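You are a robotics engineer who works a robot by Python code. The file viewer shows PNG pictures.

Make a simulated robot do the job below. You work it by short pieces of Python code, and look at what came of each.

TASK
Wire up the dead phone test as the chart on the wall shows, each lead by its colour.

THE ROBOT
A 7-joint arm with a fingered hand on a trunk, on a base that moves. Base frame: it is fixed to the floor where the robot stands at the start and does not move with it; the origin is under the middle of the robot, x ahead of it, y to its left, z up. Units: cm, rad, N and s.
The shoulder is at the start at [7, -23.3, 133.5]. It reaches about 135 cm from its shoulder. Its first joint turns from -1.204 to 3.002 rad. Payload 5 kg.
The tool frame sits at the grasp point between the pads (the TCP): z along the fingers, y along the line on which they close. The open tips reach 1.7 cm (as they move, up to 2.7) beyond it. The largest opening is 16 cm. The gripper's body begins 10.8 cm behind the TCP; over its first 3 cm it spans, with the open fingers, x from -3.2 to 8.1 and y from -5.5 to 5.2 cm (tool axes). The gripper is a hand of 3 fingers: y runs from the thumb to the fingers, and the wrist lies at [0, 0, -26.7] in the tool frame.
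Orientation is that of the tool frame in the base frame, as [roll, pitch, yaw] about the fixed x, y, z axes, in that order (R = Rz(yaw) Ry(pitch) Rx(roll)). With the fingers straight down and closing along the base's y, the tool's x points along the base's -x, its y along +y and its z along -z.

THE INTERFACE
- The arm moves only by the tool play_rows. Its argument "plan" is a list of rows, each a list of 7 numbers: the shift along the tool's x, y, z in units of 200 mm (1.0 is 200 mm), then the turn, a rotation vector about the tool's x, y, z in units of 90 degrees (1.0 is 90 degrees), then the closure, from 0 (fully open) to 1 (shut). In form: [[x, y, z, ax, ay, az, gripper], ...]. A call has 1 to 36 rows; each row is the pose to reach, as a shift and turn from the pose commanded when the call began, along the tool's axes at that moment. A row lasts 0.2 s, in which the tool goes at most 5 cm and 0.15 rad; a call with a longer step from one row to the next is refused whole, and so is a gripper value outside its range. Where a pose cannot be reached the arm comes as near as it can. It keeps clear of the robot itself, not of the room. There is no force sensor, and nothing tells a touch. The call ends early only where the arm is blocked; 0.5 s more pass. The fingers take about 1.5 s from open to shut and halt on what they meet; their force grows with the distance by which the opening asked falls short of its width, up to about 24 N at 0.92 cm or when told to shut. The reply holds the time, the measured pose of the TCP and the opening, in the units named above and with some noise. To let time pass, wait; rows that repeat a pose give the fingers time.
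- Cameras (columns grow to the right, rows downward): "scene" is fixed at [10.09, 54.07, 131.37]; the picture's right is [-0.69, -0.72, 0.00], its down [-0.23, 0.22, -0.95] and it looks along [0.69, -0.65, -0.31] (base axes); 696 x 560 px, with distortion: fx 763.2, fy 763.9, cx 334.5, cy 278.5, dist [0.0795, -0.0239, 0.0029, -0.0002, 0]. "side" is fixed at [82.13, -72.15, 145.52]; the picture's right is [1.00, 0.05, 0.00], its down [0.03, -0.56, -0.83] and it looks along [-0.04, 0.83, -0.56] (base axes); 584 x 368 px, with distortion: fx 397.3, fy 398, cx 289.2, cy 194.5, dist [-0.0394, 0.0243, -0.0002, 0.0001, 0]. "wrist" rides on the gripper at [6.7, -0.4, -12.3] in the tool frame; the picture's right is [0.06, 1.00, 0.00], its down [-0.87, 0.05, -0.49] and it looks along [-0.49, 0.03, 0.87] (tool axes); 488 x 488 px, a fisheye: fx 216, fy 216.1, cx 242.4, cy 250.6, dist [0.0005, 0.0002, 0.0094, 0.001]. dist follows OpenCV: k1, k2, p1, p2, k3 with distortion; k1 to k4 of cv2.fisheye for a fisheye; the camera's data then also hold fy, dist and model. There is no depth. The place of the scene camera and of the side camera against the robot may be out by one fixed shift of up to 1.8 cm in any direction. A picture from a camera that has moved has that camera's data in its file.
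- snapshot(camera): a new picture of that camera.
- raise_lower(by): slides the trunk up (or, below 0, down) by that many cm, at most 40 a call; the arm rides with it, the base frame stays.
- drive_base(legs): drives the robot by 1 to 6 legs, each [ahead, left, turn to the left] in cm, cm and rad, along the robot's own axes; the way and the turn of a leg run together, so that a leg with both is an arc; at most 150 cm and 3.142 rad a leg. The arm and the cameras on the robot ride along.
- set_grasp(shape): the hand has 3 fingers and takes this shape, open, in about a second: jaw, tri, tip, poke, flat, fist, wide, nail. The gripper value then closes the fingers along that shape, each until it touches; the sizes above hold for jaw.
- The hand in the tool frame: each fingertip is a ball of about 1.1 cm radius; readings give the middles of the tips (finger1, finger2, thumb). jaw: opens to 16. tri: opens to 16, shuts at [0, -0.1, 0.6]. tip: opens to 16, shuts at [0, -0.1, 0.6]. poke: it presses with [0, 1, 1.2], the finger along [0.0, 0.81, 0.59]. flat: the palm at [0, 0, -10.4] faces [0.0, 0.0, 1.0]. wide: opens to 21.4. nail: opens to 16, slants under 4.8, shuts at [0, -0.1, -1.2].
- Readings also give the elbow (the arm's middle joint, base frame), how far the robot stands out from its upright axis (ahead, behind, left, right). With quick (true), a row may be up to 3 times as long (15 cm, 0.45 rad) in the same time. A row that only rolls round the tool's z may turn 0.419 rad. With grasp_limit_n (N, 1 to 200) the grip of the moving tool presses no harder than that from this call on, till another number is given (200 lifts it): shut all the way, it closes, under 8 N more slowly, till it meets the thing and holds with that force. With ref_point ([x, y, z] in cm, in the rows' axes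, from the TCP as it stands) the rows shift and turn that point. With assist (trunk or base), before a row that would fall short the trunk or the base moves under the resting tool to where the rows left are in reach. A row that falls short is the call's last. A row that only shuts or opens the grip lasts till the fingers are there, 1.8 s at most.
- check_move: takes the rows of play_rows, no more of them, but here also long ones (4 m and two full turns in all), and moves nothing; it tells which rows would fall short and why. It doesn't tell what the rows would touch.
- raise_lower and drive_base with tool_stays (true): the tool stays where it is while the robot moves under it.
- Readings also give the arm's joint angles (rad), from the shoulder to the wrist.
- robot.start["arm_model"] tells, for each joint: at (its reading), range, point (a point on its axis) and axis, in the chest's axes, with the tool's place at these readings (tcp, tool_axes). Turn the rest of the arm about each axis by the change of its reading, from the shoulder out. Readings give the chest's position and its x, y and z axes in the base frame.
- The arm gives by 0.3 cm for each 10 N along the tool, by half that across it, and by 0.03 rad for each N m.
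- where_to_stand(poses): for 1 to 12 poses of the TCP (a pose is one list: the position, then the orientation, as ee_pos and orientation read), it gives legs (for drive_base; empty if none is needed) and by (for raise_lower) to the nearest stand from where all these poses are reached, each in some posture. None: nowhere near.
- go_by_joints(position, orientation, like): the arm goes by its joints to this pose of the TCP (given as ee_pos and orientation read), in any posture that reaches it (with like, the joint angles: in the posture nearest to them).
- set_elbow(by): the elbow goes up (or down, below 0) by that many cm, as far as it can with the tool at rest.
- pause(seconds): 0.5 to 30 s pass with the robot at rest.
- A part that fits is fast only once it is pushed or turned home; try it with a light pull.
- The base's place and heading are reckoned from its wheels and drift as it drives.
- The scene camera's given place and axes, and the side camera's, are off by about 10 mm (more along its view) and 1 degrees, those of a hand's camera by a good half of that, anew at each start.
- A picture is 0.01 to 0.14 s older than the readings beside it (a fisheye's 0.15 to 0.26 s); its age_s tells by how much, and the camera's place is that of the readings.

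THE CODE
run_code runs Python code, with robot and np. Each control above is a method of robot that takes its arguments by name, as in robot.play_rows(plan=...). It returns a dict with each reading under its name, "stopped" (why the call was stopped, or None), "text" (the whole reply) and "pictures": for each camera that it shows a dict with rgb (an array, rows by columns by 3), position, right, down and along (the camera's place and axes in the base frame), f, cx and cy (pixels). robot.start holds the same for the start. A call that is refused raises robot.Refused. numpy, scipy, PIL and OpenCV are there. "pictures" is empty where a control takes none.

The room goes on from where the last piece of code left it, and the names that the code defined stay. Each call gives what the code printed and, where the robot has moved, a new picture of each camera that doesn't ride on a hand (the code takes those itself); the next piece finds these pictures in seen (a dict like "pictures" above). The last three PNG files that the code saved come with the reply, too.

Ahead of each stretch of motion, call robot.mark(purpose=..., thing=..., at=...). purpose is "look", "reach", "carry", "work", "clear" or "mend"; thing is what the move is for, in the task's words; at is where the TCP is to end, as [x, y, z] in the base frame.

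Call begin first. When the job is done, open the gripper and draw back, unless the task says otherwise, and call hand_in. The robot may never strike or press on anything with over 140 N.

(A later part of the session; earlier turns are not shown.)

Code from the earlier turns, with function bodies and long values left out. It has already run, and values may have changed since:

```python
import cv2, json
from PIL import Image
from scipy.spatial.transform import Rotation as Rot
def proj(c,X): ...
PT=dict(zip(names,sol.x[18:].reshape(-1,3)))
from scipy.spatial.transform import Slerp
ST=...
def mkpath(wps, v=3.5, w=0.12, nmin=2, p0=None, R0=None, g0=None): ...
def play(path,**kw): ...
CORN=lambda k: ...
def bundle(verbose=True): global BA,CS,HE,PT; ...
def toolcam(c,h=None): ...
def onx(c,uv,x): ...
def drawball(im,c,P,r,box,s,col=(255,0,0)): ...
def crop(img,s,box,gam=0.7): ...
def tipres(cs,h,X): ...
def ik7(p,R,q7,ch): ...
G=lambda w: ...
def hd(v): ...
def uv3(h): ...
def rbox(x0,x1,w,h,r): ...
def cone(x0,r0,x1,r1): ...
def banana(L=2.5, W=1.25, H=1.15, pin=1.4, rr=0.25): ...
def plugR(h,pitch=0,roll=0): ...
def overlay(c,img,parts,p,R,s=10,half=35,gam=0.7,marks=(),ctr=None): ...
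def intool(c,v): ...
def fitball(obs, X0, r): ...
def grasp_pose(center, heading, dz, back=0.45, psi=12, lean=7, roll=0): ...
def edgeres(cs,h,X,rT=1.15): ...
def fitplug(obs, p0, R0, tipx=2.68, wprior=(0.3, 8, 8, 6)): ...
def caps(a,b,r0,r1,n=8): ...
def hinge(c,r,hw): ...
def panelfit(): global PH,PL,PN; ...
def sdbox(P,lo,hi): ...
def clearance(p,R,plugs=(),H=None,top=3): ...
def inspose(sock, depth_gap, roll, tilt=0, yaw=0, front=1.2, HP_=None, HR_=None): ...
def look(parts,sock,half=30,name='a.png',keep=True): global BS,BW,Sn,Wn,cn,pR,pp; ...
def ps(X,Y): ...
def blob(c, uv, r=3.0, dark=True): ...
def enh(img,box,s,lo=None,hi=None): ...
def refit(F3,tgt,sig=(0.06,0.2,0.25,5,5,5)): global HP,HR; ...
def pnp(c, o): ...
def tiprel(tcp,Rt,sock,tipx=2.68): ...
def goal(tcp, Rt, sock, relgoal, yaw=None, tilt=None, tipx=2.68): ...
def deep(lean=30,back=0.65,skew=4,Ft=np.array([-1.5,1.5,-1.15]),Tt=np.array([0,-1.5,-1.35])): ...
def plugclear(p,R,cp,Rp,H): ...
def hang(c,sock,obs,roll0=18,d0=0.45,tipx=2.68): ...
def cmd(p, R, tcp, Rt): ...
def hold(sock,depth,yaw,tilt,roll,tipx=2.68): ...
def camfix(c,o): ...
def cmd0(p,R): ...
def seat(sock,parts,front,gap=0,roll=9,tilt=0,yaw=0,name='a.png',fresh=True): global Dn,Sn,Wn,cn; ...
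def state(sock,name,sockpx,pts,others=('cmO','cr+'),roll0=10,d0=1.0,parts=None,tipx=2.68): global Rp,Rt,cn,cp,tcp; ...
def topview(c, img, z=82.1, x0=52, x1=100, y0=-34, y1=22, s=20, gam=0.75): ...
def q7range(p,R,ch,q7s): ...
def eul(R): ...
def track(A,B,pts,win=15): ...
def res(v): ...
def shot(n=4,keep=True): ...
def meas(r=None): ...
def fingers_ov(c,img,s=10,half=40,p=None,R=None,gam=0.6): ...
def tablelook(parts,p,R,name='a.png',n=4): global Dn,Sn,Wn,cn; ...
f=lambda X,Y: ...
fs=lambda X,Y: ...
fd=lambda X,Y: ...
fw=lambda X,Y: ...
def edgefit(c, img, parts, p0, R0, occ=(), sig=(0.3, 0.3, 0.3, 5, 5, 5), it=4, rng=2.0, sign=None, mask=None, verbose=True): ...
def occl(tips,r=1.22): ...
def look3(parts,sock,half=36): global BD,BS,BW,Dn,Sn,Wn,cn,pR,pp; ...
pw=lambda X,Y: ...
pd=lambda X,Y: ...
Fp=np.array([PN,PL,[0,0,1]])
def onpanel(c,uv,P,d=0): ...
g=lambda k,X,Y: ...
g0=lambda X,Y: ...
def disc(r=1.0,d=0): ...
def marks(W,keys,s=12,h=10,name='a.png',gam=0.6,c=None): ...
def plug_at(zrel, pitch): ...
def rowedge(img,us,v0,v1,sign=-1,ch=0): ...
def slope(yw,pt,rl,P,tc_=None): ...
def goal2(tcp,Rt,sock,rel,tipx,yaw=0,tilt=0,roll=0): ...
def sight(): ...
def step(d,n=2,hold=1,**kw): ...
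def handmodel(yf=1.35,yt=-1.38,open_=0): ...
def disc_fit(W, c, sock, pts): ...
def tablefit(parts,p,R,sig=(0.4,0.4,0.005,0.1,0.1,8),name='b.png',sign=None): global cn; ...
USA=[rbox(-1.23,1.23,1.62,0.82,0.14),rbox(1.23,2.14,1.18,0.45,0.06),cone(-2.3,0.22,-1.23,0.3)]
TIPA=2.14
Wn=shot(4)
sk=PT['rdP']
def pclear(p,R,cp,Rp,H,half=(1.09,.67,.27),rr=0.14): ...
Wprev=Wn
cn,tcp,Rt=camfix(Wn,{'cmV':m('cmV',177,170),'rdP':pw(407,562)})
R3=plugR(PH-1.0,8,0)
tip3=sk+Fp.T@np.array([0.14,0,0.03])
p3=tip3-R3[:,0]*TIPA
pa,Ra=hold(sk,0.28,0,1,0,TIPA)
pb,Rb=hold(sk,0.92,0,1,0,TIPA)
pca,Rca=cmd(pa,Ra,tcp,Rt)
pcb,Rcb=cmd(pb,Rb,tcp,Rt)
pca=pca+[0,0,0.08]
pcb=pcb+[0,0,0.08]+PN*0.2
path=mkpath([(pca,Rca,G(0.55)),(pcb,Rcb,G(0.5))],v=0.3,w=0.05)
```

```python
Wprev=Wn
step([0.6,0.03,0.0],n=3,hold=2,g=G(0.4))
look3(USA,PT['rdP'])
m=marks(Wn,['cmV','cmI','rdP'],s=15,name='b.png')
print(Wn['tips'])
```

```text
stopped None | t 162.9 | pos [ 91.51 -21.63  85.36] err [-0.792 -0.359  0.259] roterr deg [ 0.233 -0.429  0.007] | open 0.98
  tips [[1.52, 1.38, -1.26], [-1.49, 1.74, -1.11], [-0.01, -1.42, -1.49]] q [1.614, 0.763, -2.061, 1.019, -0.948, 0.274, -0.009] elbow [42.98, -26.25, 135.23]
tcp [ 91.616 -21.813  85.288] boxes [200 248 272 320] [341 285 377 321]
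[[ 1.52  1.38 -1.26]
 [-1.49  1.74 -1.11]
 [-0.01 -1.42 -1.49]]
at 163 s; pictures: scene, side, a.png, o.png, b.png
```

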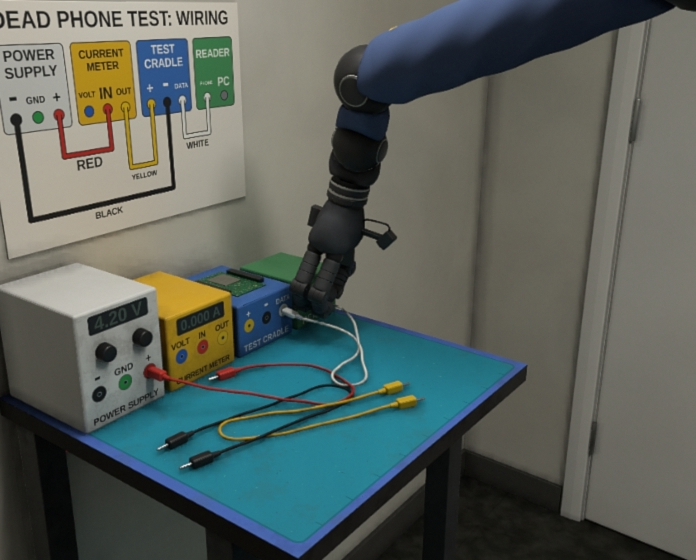

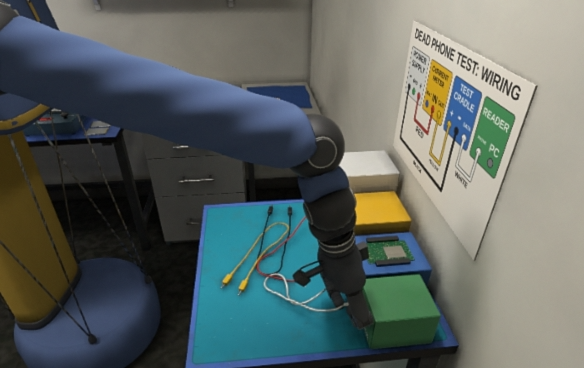

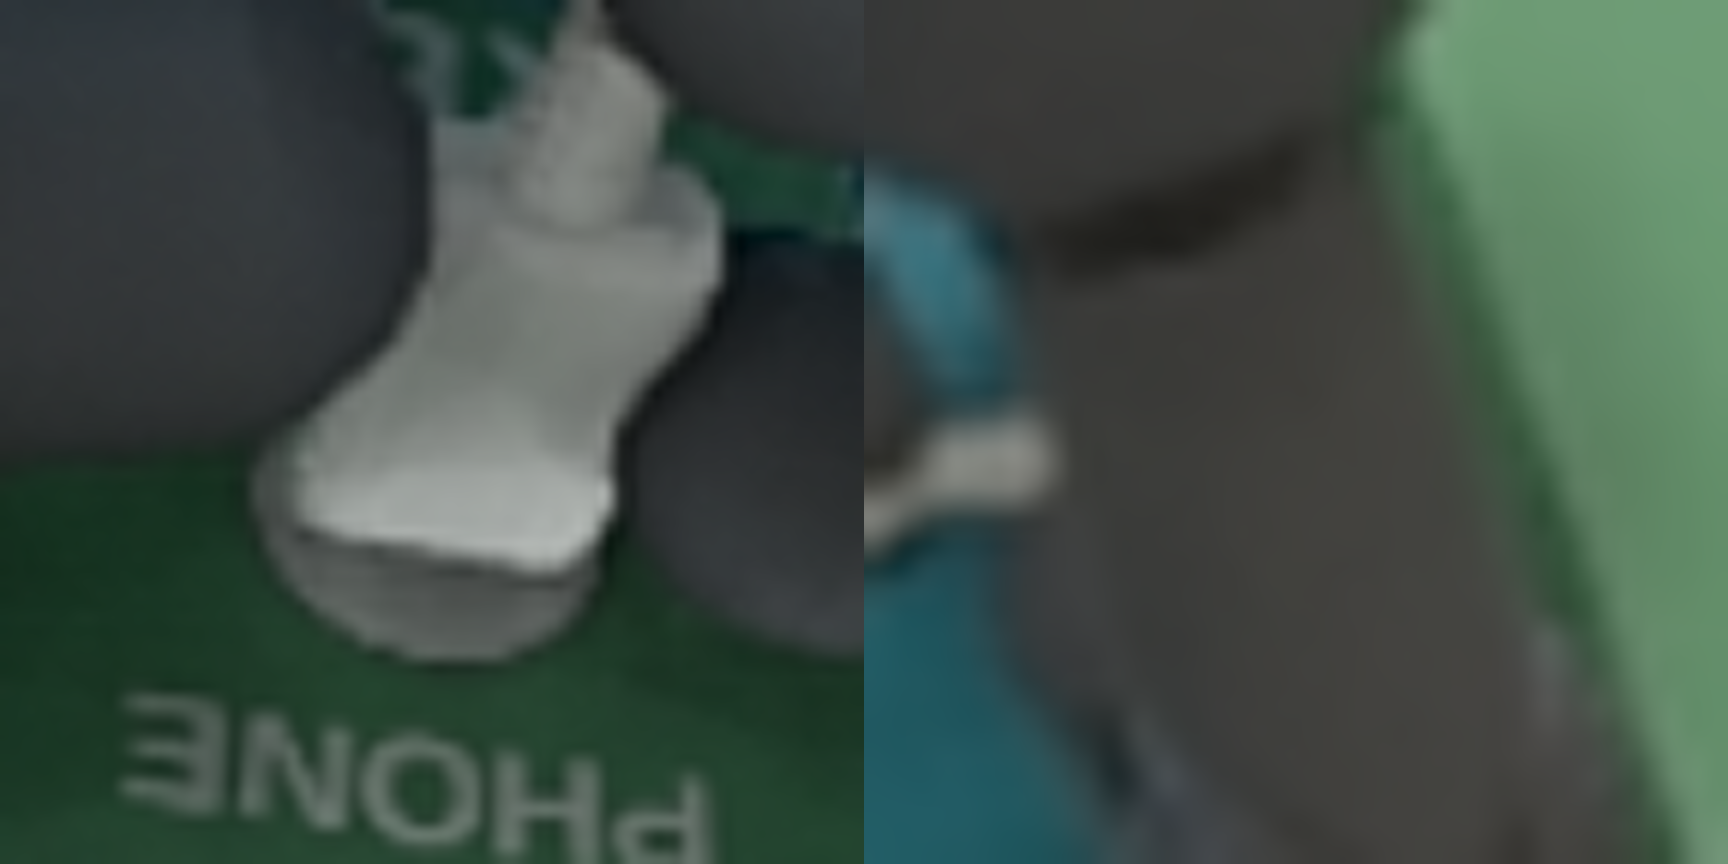

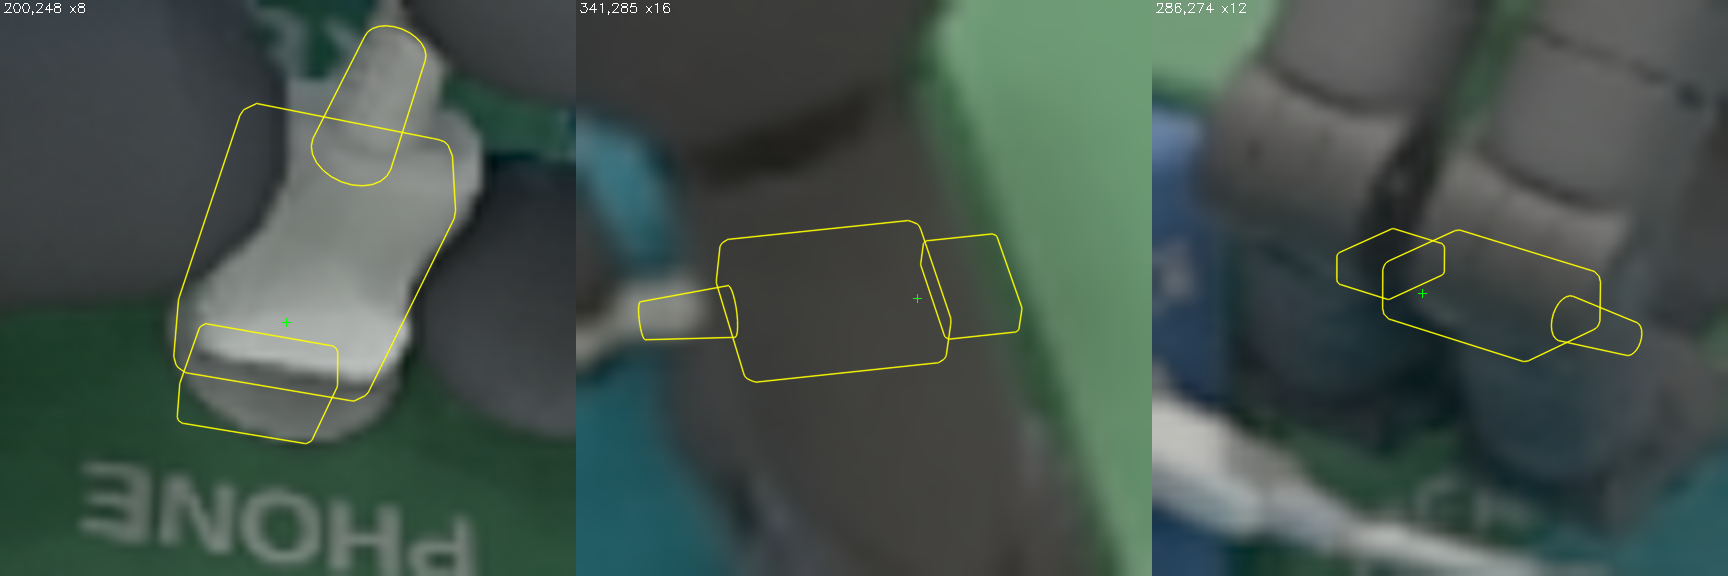

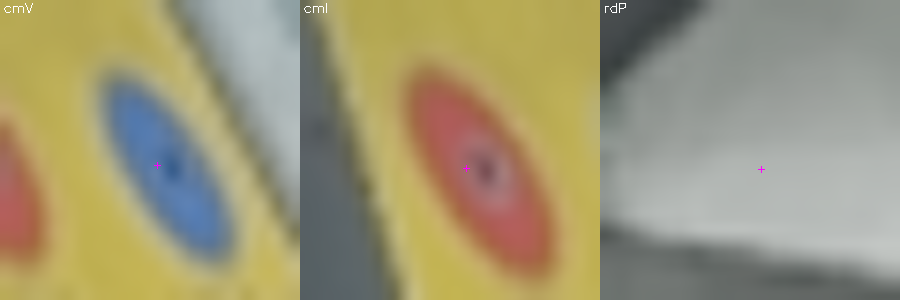

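```python
cn,tcp,Rt=camfix(Wn,{'cmV':m('cmV',168,168),'cmI':m('cmI',480,173),'rdP':pw(425,522)})
def disc(sock,r,n=48):
    a=np.linspace(0,2*np.pi,n,endpoint=False); return np.array(sock)+np.outer(np.cos(a),PL)*r+np.outer(np.sin(a),[0,0,1])*r
def ov2(c,img,parts,p,R,sock,r,s=12,h=30,gam=0.7):
    u=proj(c,np.array(sock)-PN*1.0)[0]; x0,y0=int(u[0]-h),int(u[1]-h); im=crop(img,s,[x0,y0,x0+2*h,y0+2*h],gam).copy()
    f=lambda P:np.round((proj(c,P)-[x0,y0]+0.5)*s-0.5).astype(np.int32)
    for Q in parts: cv2.polylines(im,[cv2.convexHull(f(Q@R.T+p))],True,(255,255,0),1,cv2.LINE_AA)
    for q in f(disc(sock,r)): cv2.circle(im,(int(q[0]),int(q[1])),1,(255,0,255),-1)
    return im
occ=[(tcp+Rt@o,r_) for o,r_ in occl(Wn['tips'],1.35)]
Rp=plugR(PH,0,0); cp=sk-Rp[:,0]*1.23
p4,R4=edgefit(cn,Wn['f32'],USA[:1],cp,Rp,occ,sig=(0.3,0.1,0.03,3,2,3),rng=2.5,it=4)
print(Fp@(p4-sk),hd(R4[:,0])-PH,np.degrees(np.arcsin(R4[2,0])))
Image.fromarray(np.hstack([ov2(cn,Wn['f32'],[USA[0],USA[2]],cp,Rp,sk,1.0),ov2(cn,Wn['f32'],[USA[0],USA[2]],p4,R4,sk,1.0)])).save('c.png')
```

```text
shift [-0.049  0.002 -0.192] res [-0.   0.8 -0.7  1.1  0.5 -1.6]
edge fit change [-0.28  0.02  0.   -0.71 -4.35  0.63] n 37 rms px 0.50 mean -0.05
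[-1.506  0.016  0.002] 0.6559088726619731 4.341129351236006
at 163 s; pictures: c.png
```

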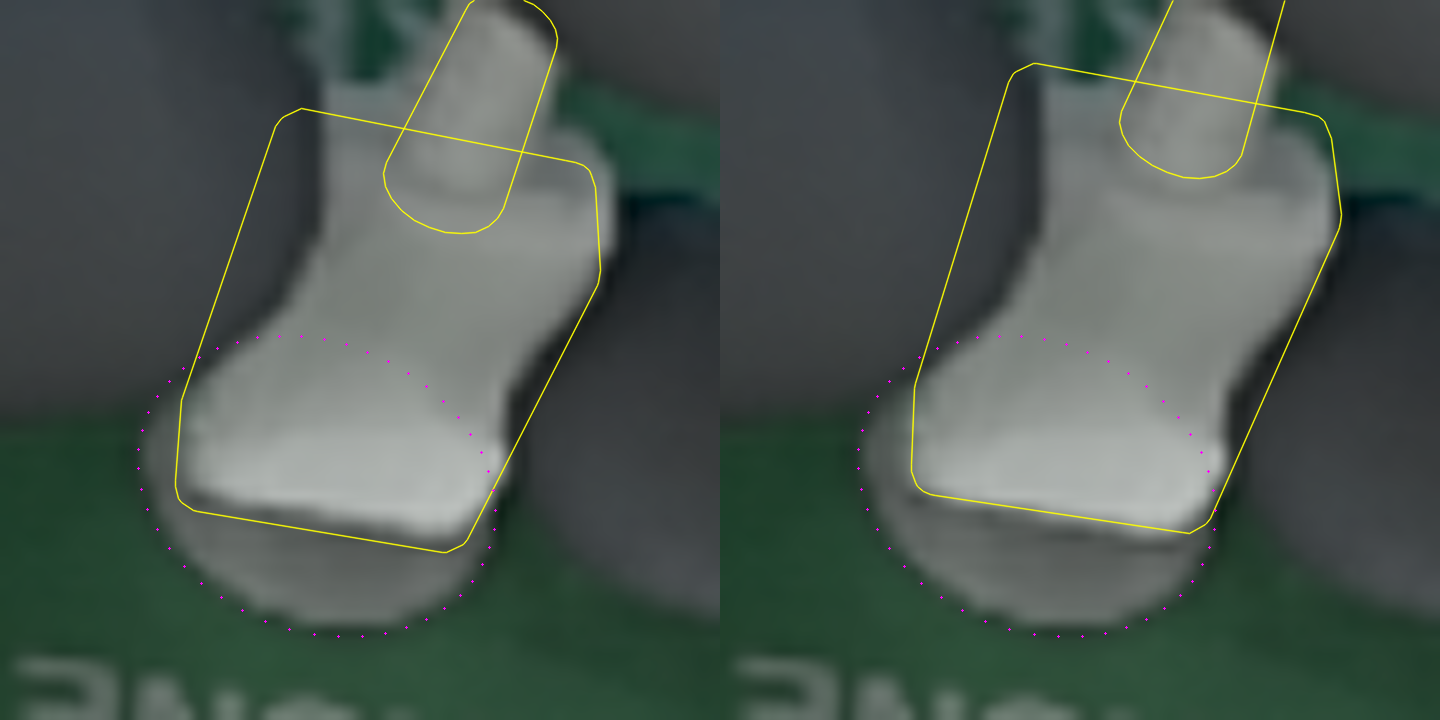

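```python
Wprev=Wn
step([0.12,-0.03,0.17],n=2,hold=2)
look3(USA,PT['rdP'])
Image.fromarray(np.hstack([crop(Wprev['f32'],12,BW,0.7),crop(Wn['f32'],12,BW,0.7)])).save('b.png')
print(Wn['tips'])
```

```text
stopped None | t 163.8 | pos [ 91.67 -21.66  85.28] err [-0.755 -0.377  0.009] roterr deg [ 0.233 -0.429  0.007] | open 1.01
  tips [[1.52, 1.38, -1.26], [-1.49, 1.74, -1.11], [-0.01, -1.42, -1.49]] q [1.614, 0.763, -2.061, 1.018, -0.948, 0.274, -0.009] elbow [43.09, -26.44, 135.06]
tcp [ 91.719 -21.834  85.259] boxes [201 247 273 319] [341 285 377 321]
[[ 1.52  1.38 -1.26]
 [-1.49  1.74 -1.11]
 [-0.01 -1.42 -1.49]]
at 164 s; pictures: scene, side, a.png, o.png, b.png
```

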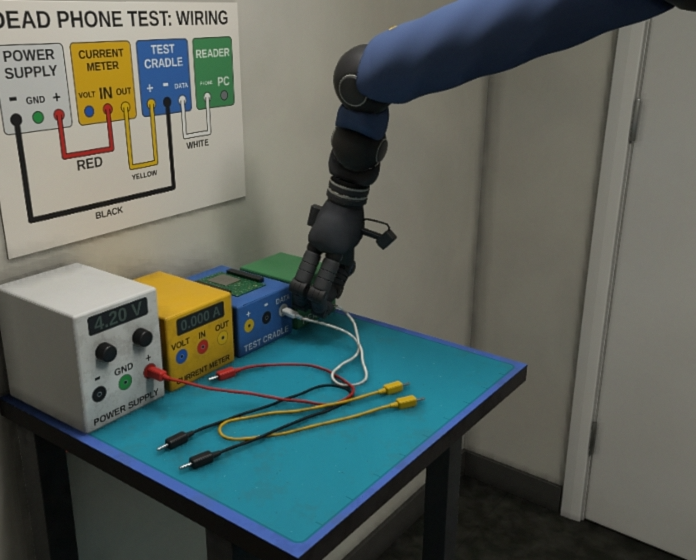

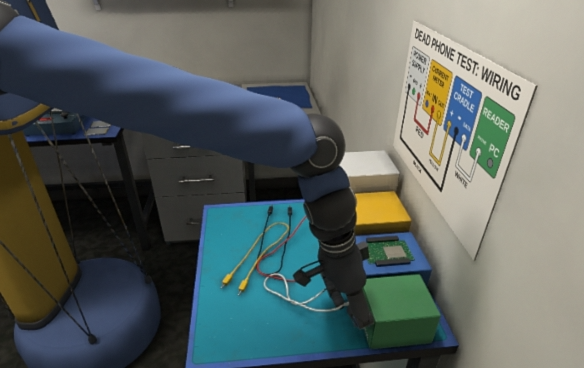

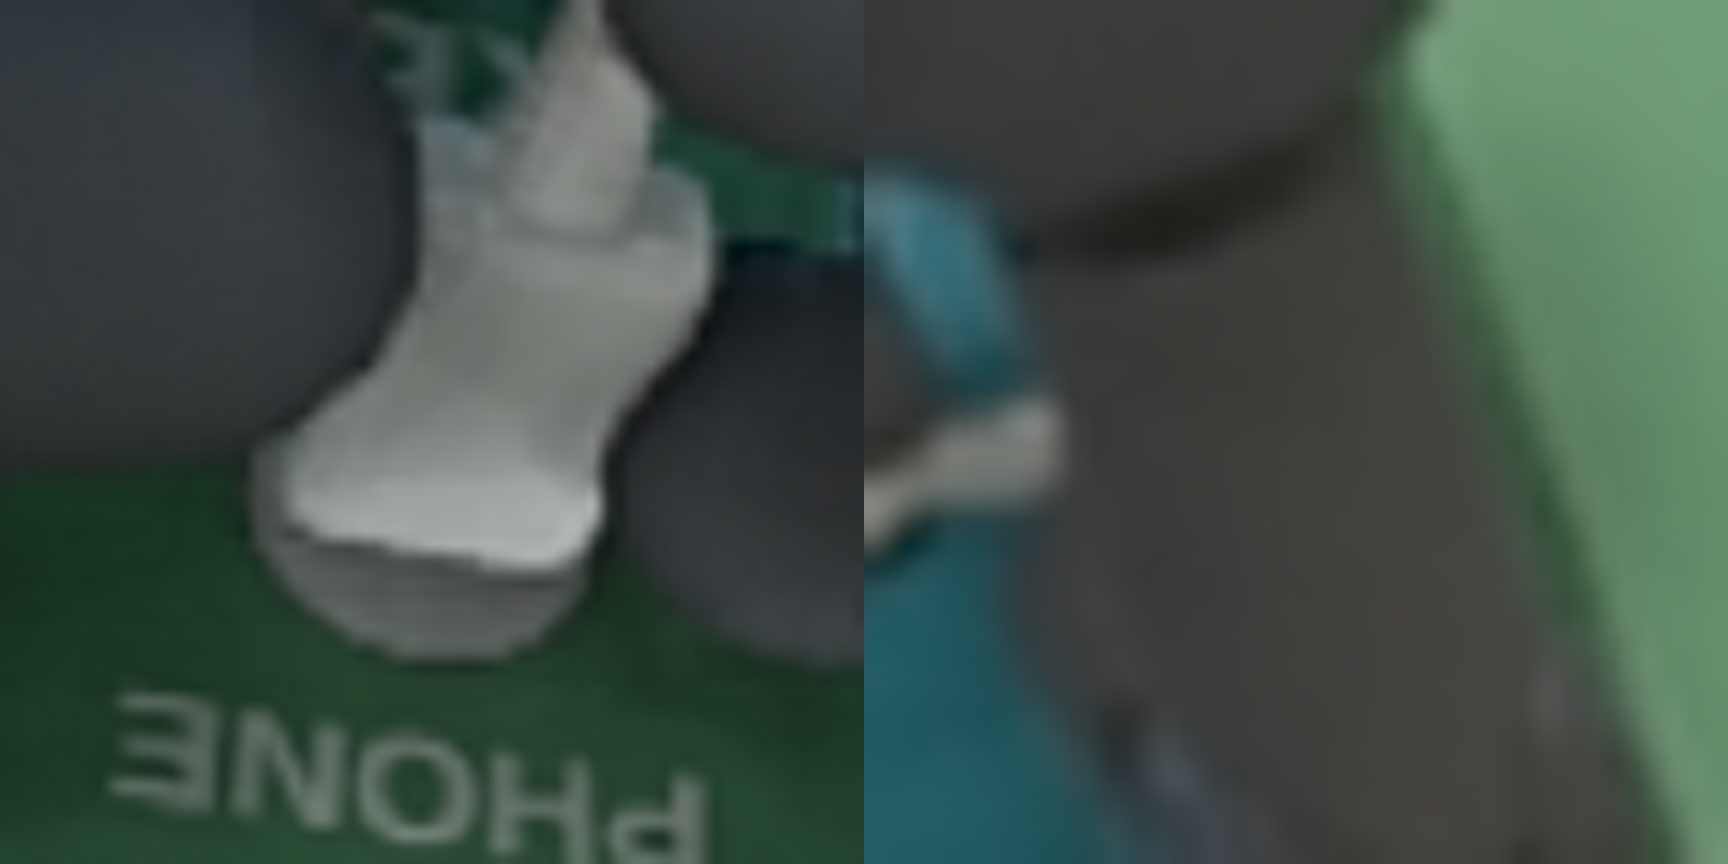

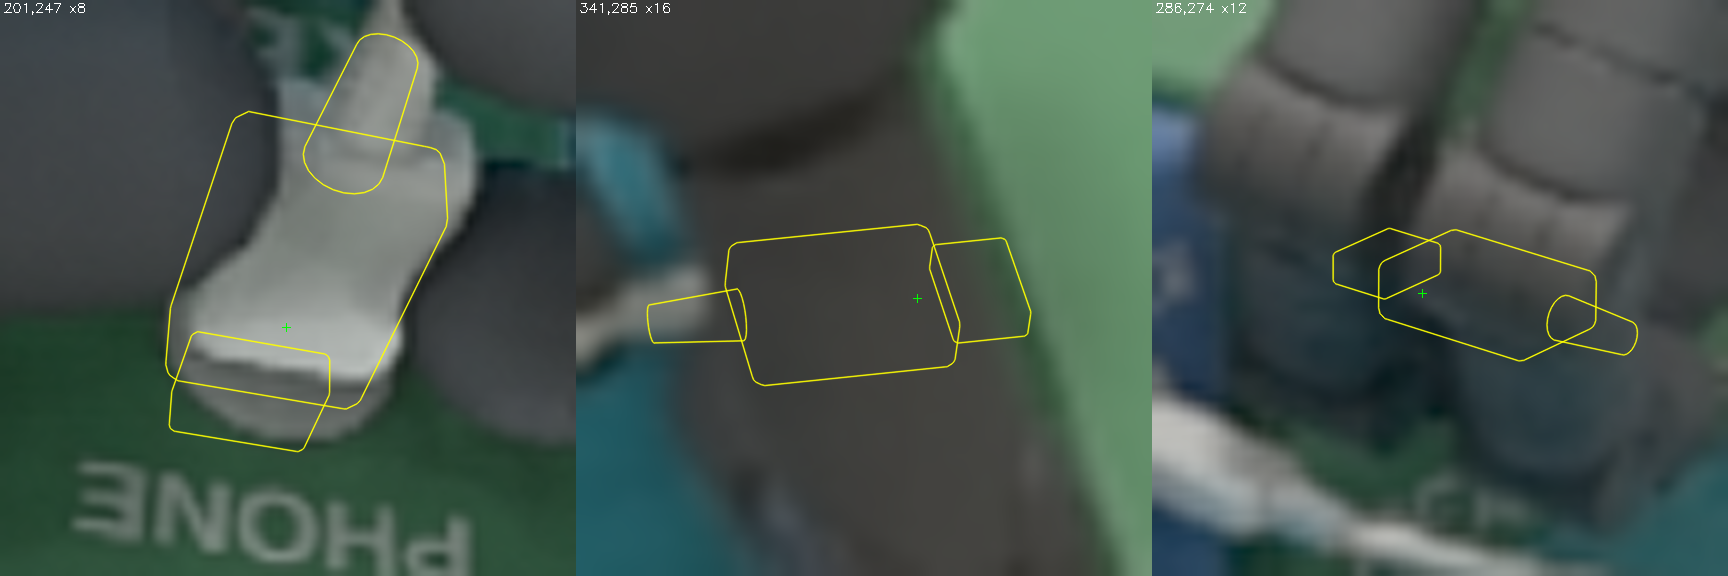

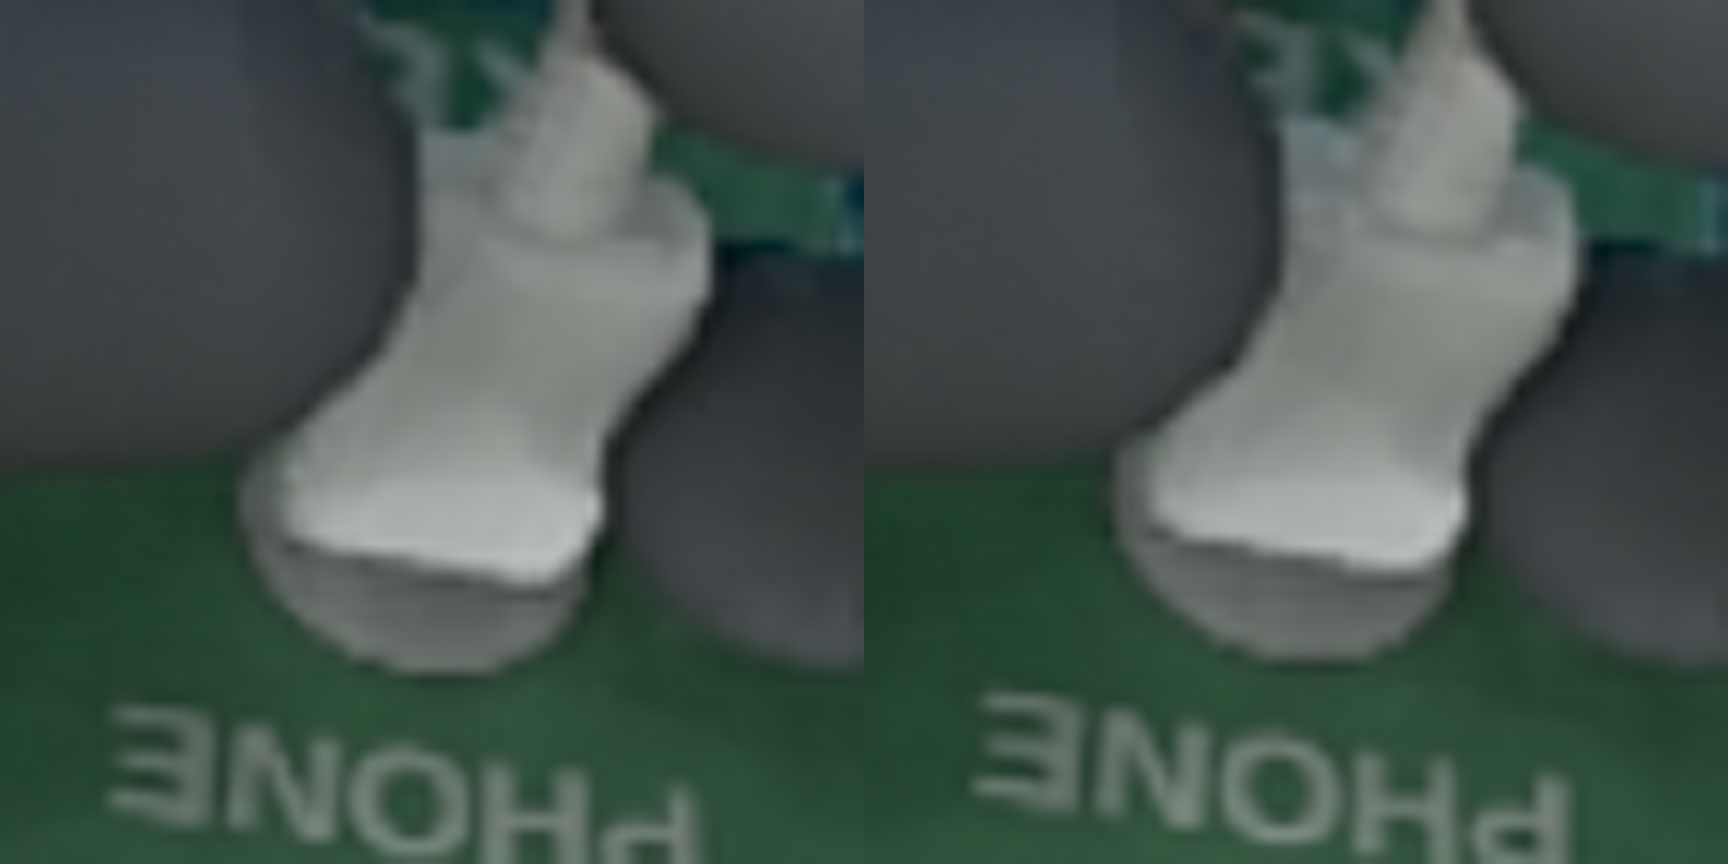

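```python
robot.mark(purpose='work',thing='white lead: light pull on the large plug',at=[91.3,-21.7,85.3])
p0=ST['p'].copy(); R0=ST['R']; f=lambda a,b=0,c=0:p0+Fp.T@np.array([a,b,c])
play([(f(-0.3),R0,G(0.5)),(f(-0.6),R0,G(0.6))])
play([(f(-0.7),R0,G(0.72)),(f(-0.9),R0,G(0.72)),(f(-1.1),R0,G(0.72)),(f(-1.2),R0,G(0.72))],grasp_limit_n=6)
Wpull=shot(3)
play([(f(-1.2),R0,G(w)) for w in(1.5,2.4,2.4)])
look3(USA,PT['rdP'])
Image.fromarray(np.hstack([crop(Wpull['f32'],12,BW,0.7),crop(Wn['f32'],12,BW,0.7)])).save('c.png')
m=marks(Wn,['cmV','cmI','rdP'],s=15,name='b.png')
print(Wn['tips'],Wpull['tips'],Wpull['tcp'])
```

```text
stopped None | t 164.6 | pos [ 91.5  -21.62  85.27] err [-0.332 -0.246 -0.001] roterr deg [ 0.233 -0.429  0.007] | open 1.05
  tips [[1.52, 1.38, -1.26], [-1.49, 1.74, -1.11], [-0.02, -1.49, -1.48]] q [1.618, 0.77, -2.058, 1.031, -0.949, 0.267, -0.005] elbow [42.88, -26.56, 134.93]
stopped None | t 165.9 | pos [ 91.34 -21.55  85.44] err [ 0.101 -0.086  0.169] roterr deg [ 0.067 -0.309 -0.134] | open 0.92
  tips [[1.49, 1.35, -1.19], [-1.49, 1.74, -1.11], [0.03, -1.55, -1.39]] q [1.639, 0.771, -2.089, 1.051, -0.935, 0.278, 0.014] elbow [42.62, -26.64, 135.59]
stopped None | t 167.2 | pos [ 91.29 -21.52  85.43] err [ 0.051 -0.056  0.159] roterr deg [ 0.067 -0.309 -0.134] | open 2.24
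  tips [[1.42, 2.27, -1.16], [-1.45, 2.2, -1.15], [0.0, -2.36, -1.32]] q [1.639, 0.771, -2.089, 1.051, -0.935, 0.278, 0.014] elbow [42.62, -26.64, 135.59]
tcp [ 91.368 -21.613  85.334] boxes [198 248 270 320] [340 284 376 320]
[[ 1.42  2.27 -1.16]
 [-1.45  2.2  -1.15]
 [ 0.   -2.36 -1.32]] [[ 1.49  1.35 -1.19]
 [-1.49  1.74 -1.11]
 [ 0.03 -1.55 -1.39]] [ 91.409 -21.644  85.355]
at 167 s; pictures: scene, side, o.png, c.png, b.png
```

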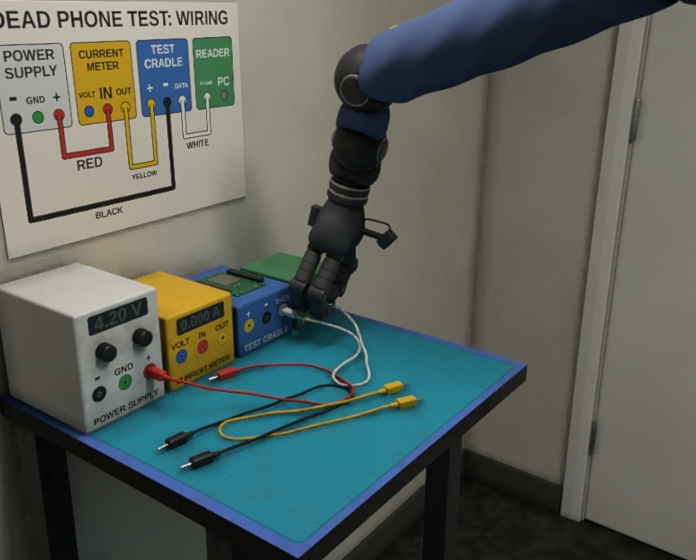

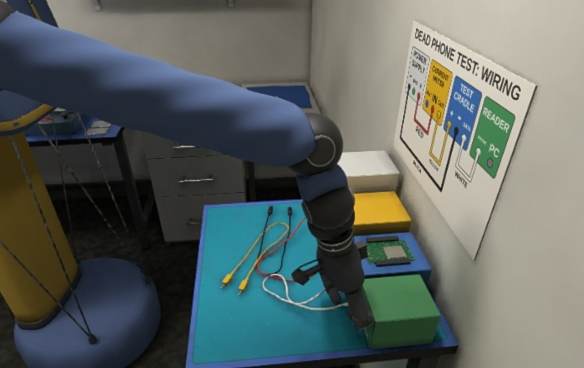

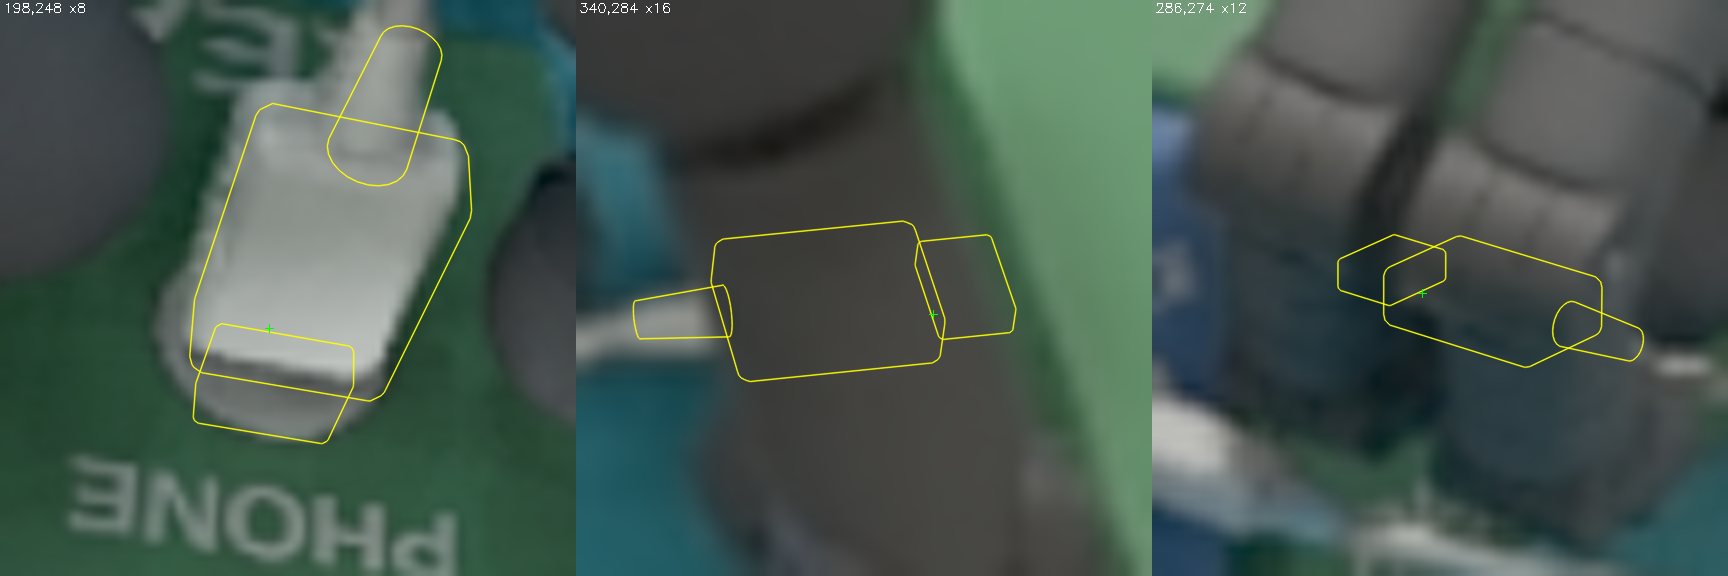

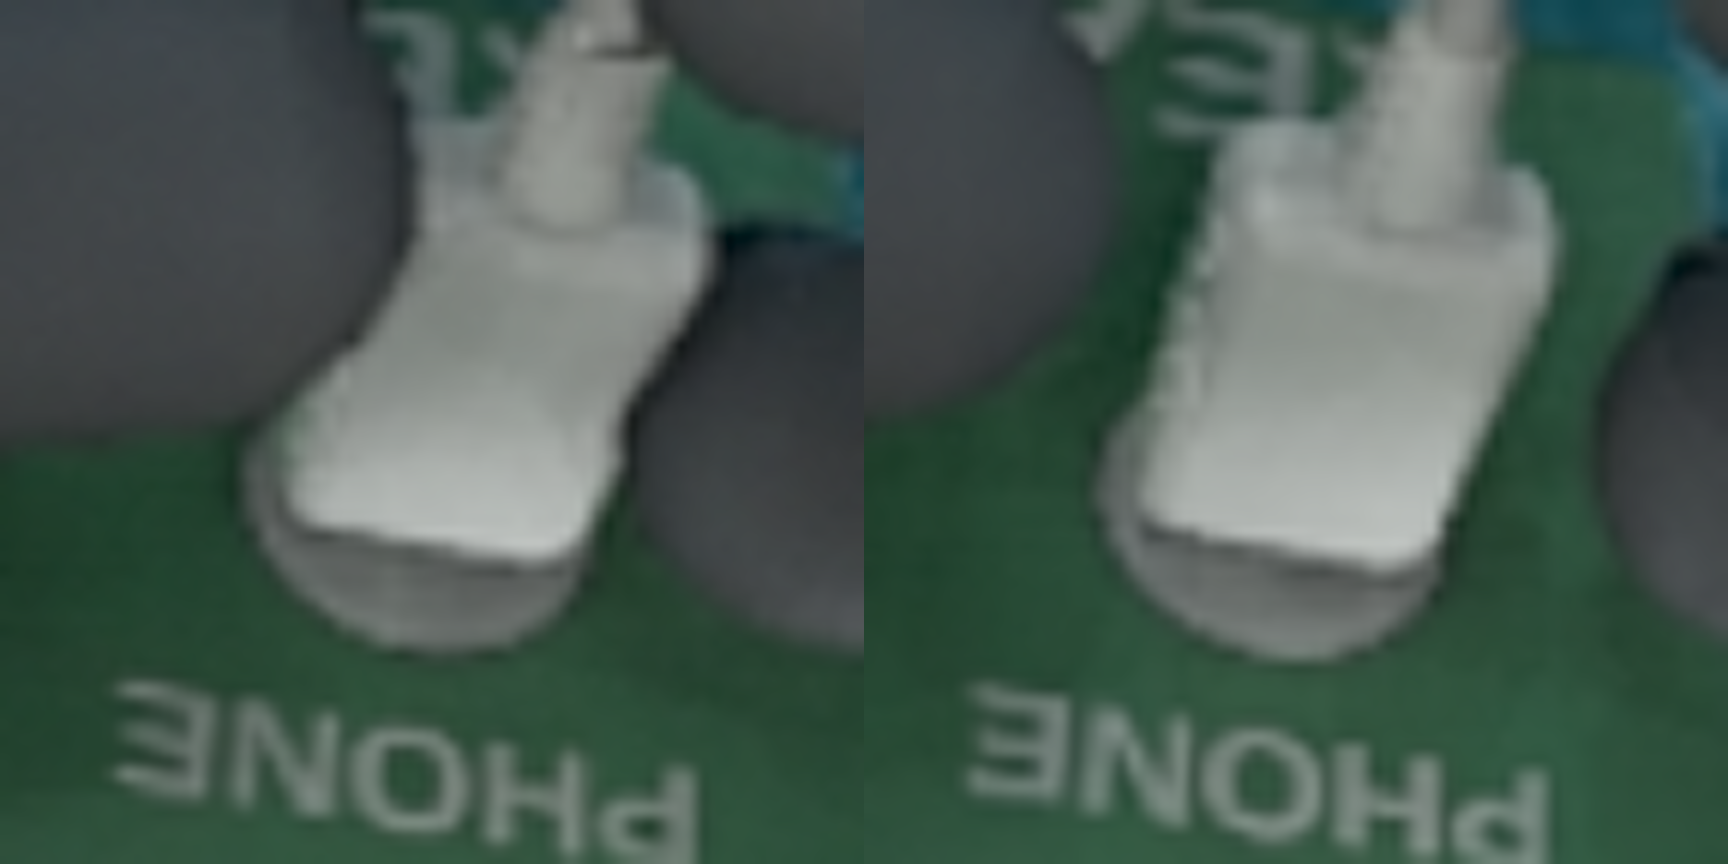

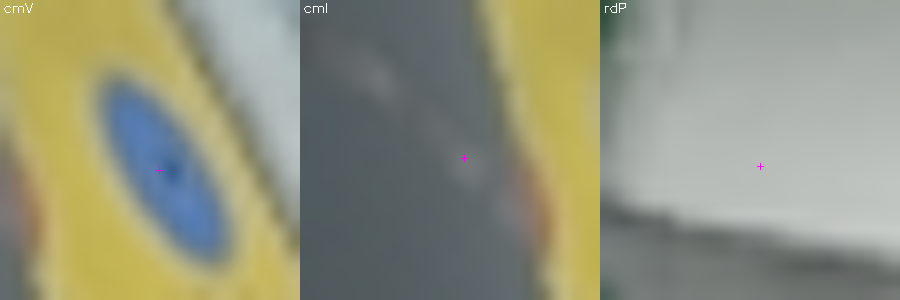

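```python
cn,tcp,Rt=camfix(Wn,{'cmV':m('cmV',165,170),'rdP':pw(407,522)})
occ=[(tcp+Rt@o,r_) for o,r_ in occl(Wn['tips'],1.35)]
Rp=plugR(PH,0,0); cp=sk-Rp[:,0]*1.23
p4,R4=edgefit(cn,Wn['f32'],USA[:1],cp,Rp,occ,sig=(0.3,0.1,0.01,1,0.5,1),rng=2.5,it=4)
print(Fp@(p4-sk),hd(R4[:,0])-PH,np.degrees(np.arcsin(R4[2,0])))
Image.fromarray(np.hstack([ov2(cn,Wn['f32'],[USA[0],USA[2]],cp,Rp,sk,0.97),ov2(cn,Wn['f32'],[USA[0],USA[2]],p4,R4,sk,0.97)])).save('c.png')
```

```text
shift [-0.061 -0.042 -0.119] res [-0.2  1.3  0.1 -1.1]
edge fit change [-0.24 -0.01 -0.    0.59 -0.29  0.81] n 125 rms px 0.43 mean 0.05
[-1.469 -0.012 -0.002] 0.8040188218509758 0.2898370962995409
at 167 s; pictures: c.png
```

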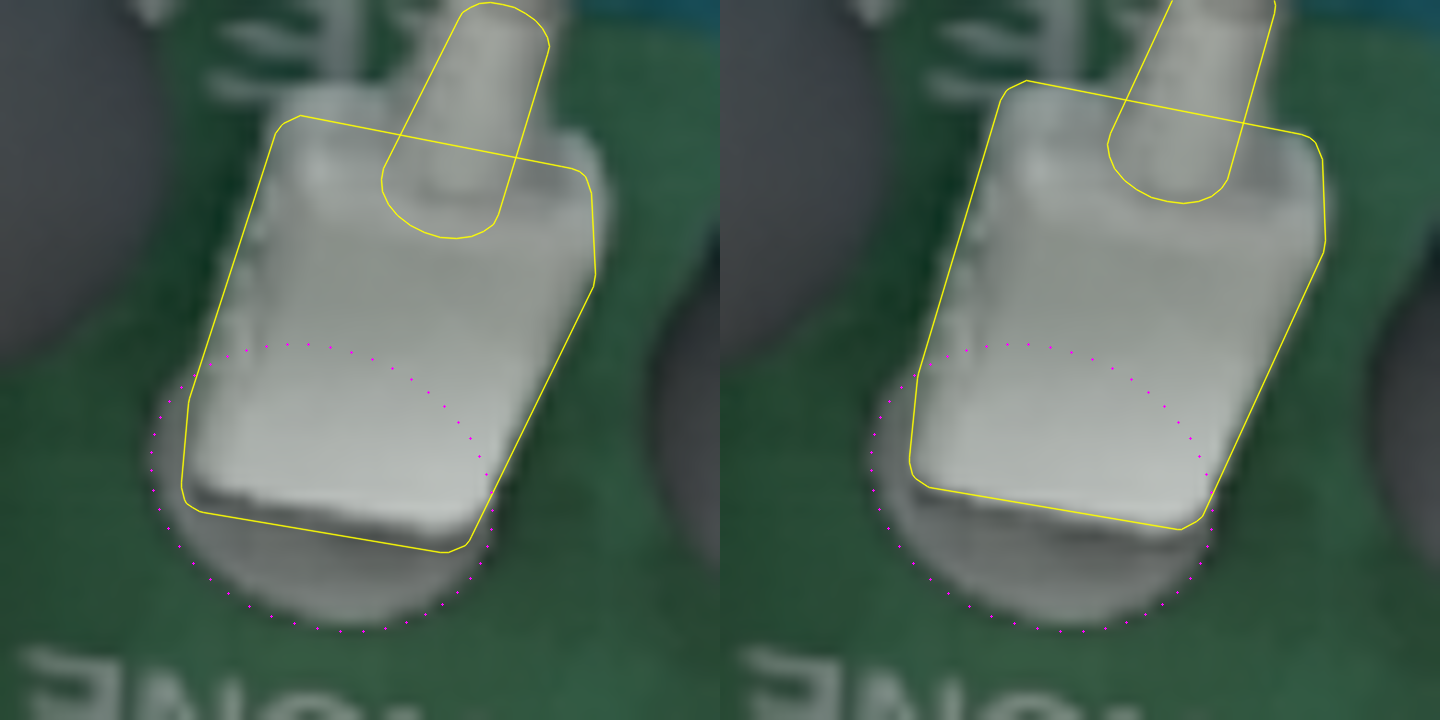

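```python
FS={'Ft':np.array([-1.5,1.15,-1.2]),'Tt':np.array([0,-1.2,-1.4])}
Hs=handmodel(1.15,-1.2); Ho=handmodel(2.25,-2.36)
for lean in(14,20,26):
  for skew in(0,6):
    for roll in(0,4):
        HP,HR=deep(lean,2.1,skew,**FS); p,R=hold(sk,0.92,0,0,roll,TIPA); Rp=plugR(PH,0,0); cp=sk-Rp[:,0]*1.23
        print(lean,skew,roll,[(Rp.T@(p+R@t-cp)).round(2) for t in(FS['Ft'],FS['Tt'],np.array([1.5,1.15,-1.2]))],clearance(p,R,plugs=('crD',),H=Hs,top=2),pclear(p,R,cp,Rp,Hs),Rot.from_matrix(Rt.T@R).as_rotvec(degrees=True).round(0))
```

```text
14 0 0 [array([-2.09,  1.4 ,  0.  ]), array([-2.09, -1.4 ,  0.  ]), array([-4.52, -0.21, -0.72])] [(-0.02, 'Tprox', 'rd'), (0.12, 'Tmid', 'rd')] [(-0.52, 'Bdist', 'cord'), (-0.07, 'Tdist', 'body')] [ -0.  -2. -21.]
14 0 4 [array([-2.09,  1.39,  0.1 ]), array([-2.09, -1.39, -0.1 ]), array([-4.52, -0.16, -0.74])] [(-0.29, 'Tprox', 'rd'), (0.12, 'Tmid', 'rd')] [(-0.52, 'Bdist', 'cord'), (-0.07, 'Tdist', 'body')] [ -4.  -3. -20.]
14 6 0 [array([-1.94,  1.39,  0.  ]), array([-2.24, -1.39,  0.  ]), array([-4.52,  0.04, -0.72])] [(0.3, 'Tprox', 'rd'), (0.54, 'Fmid', 'relief crD')] [(-0.54, 'Bdist', 'cord'), (-0.13, 'Fdist', 'body')] [  1.  -1. -15.]
14 6 4 [array([-1.94,  1.39,  0.1 ]), array([-2.24, -1.39, -0.1 ]), array([-4.52,  0.09, -0.72])] [(0.13, 'Tprox', 'rd'), (0.56, 'Tmid', 'rd')] [(-0.54, 'Bdist', 'cord'), (-0.13, 'Fdist', 'body')] [ -2.  -3. -14.]
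20 0 0 [array([-2.09,  1.4 ,  0.  ]), array([-2.09, -1.4 ,  0.  ]), array([-4.43, -0.21, -0.97])] [(0.17, 'Tmid', 'rd'), (0.45, 'Tprox', 'rd')] [(-0.32, 'Bdist', 'cord'), (-0.07, 'Tdist', 'body')] [  2.  -7. -21.]
20 0 4 [array([-2.09,  1.39,  0.1 ]), array([-2.09, -1.39, -0.1 ]), array([-4.43, -0.14, -0.99])] [(0.12, 'Tprox', 'rd'), (0.17, 'Tmid', 'rd')] [(-0.31, 'Bdist', 'cord'), (-0.07, 'Tdist', 'body')] [ -1.  -9. -20.]
20 6 0 [array([-1.94,  1.39,  0.  ]), array([-2.24, -1.39,  0.  ]), array([-4.44,  0.03, -0.97])] [(0.51, 'Fmid', 'relief crD'), (0.59, 'Tmid', 'rd')] [(-0.33, 'Bdist', 'cord'), (-0.13, 'Fdist', 'body')] [  4.  -7. -15.]
20 6 4 [array([-1.94,  1.39,  0.1 ]), array([-2.24, -1.39, -0.1 ]), array([-4.44,  0.1 , -0.97])] [(0.58, 'Fmid', 'relief crD'), (0.59, 'Tmid', 'rd')] [(-0.33, 'Bdist', 'cord'), (-0.13, 'Fdist', 'body')] [  0.  -8. -14.]
26 0 0 [array([-2.09,  1.4 ,  0.  ]), array([-2.09, -1.4 ,  0.  ]), array([-4.31, -0.21, -1.21])] [(0.23, 'Tmid', 'rd'), (0.64, 'Fmid', 'relief crD')] [(-0.1, 'Bdist', 'cord'), (-0.07, 'Tdist', 'body')] [  4. -13. -21.]
26 0 4 [array([-2.09,  1.39,  0.1 ]), array([-2.09, -1.39, -0.1 ]), array([-4.31, -0.13, -1.22])] [(0.23, 'Tmid', 'rd'), (0.64, 'Tprox', 'rd')] [(-0.1, 'Bdist', 'cord'), (-0.08, 'Tdist', 'body')] [  1. -14. -20.]
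26 6 0 [array([-1.94,  1.39,  0.  ]), array([-2.24, -1.39,  0.  ]), array([-4.32,  0.02, -1.21])] [(0.5, 'Fmid', 'relief crD'), (0.64, 'Tmid', 'rd')] [(-0.13, 'Fdist', 'body'), (-0.12, 'Bdist', 'cord')] [  6. -12. -16.]
26 6 4 [array([-1.94,  1.39,  0.1 ]), array([-2.24, -1.39, -0.1 ]), array([-4.32,  0.11, -1.21])] [(0.56, 'Fmid', 'relief crD'), (0.64, 'Tmid', 'rd')] [(-0.13, 'Fdist', 'body'), (-0.12, 'Bdist', 'cord')] [  3. -14. -14.]
at 167 s; pictures: none, as the robot has not moved
```

```python
HP,HR=deep(22,2.1,5,**FS)
pa,Ra=hold(sk,0.92-0.24-0.42,0,0,1,TIPA)
for s in np.linspace(0,1,6):
    p=tcp+(pa-tcp)*s; R=Slerp([0,1],Rot.from_matrix([Rt,Ra]))(s).as_matrix(); w=np.interp(s,[0,0.6,1],[2.4,2.0,0.9]); Ho=handmodel(1.1+w/2,-1.15-w/2)
    print(round(s,1),pclear(p,R,p4,R4,Ho),clearance(p,R,plugs=('crD',),H=Ho,top=1))
pca,Rca=cmd(pa,Ra,tcp,Rt)
pm=ST['p']+(pca-ST['p'])*0.6; Rm=Slerp([0,1],Rot.from_matrix([ST['R'],Rca]))(0.6).as_matrix()
robot.mark(purpose='work',thing='white lead: press the large plug fully home from behind',at=[float(x) for x in pa+PN*0.65])
path=mkpath([(pm,Rm,G(2.1)),(pca,Rca,G(1.0))],v=1.0,w=0.09); play(path+[(pca,Rca,G(0.5)),(pca,Rca,G(0.15)),(pca,Rca,G(0.15))],grasp_limit_n=24)
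look3(USA,PT['rdP'])
m=marks(Wn,['cmV','cmI','cmO','cr+','rdP'],s=15,name='b.png')
print(Wn['tips'])
```

```text
0.0 [(0.47, 'Tdist', 'body'), (0.49, 'Bdist', 'cord')] [(0.49, 'Tmid', 'rd')]
0.2 [(0.34, 'Bdist', 'cord'), (0.4, 'Tdist', 'body')] [(0.41, 'Fmid', 'plug crD')]
0.4 [(0.21, 'Bdist', 'cord'), (0.37, 'Tdist', 'body')] [(0.43, 'Fmid', 'plug crD')]
0.6 [(0.13, 'Bdist', 'cord'), (0.38, 'Tdist', 'body')] [(0.54, 'Fmid', 'relief crD')]
0.8 [(0.02, 'Bdist', 'cord'), (0.33, 'Tdist', 'body')] [(0.54, 'Fmid', 'relief crD')]
1.0 [(0.07, 'Bdist', 'cord'), (0.29, 'Tdist', 'cord')] [(0.6, 'Fmid', 'relief crD')]
stopped None | t 170.1 | pos [ 89.84 -21.75  84.97] err [0.068 0.11  0.088] roterr deg [-0.113 -0.023 -0.141] | open 0.01
  tips [[1.54, 0.73, -1.17], [-1.53, 0.89, -1.13], [0.0, -1.01, -1.33]] q [1.653, 0.906, -2.105, 1.262, -0.74, 0.129, -0.201] elbow [37.28, -32.15, 135.7]
tcp [ 89.875 -21.858  85.008] boxes [181 254 253 326] [339 284 375 320]
[[ 1.54  0.73 -1.17]
 [-1.53  0.89 -1.13]
 [ 0.   -1.01 -1.33]]
at 170 s; pictures: scene, side, a.png, o.png, b.png
```

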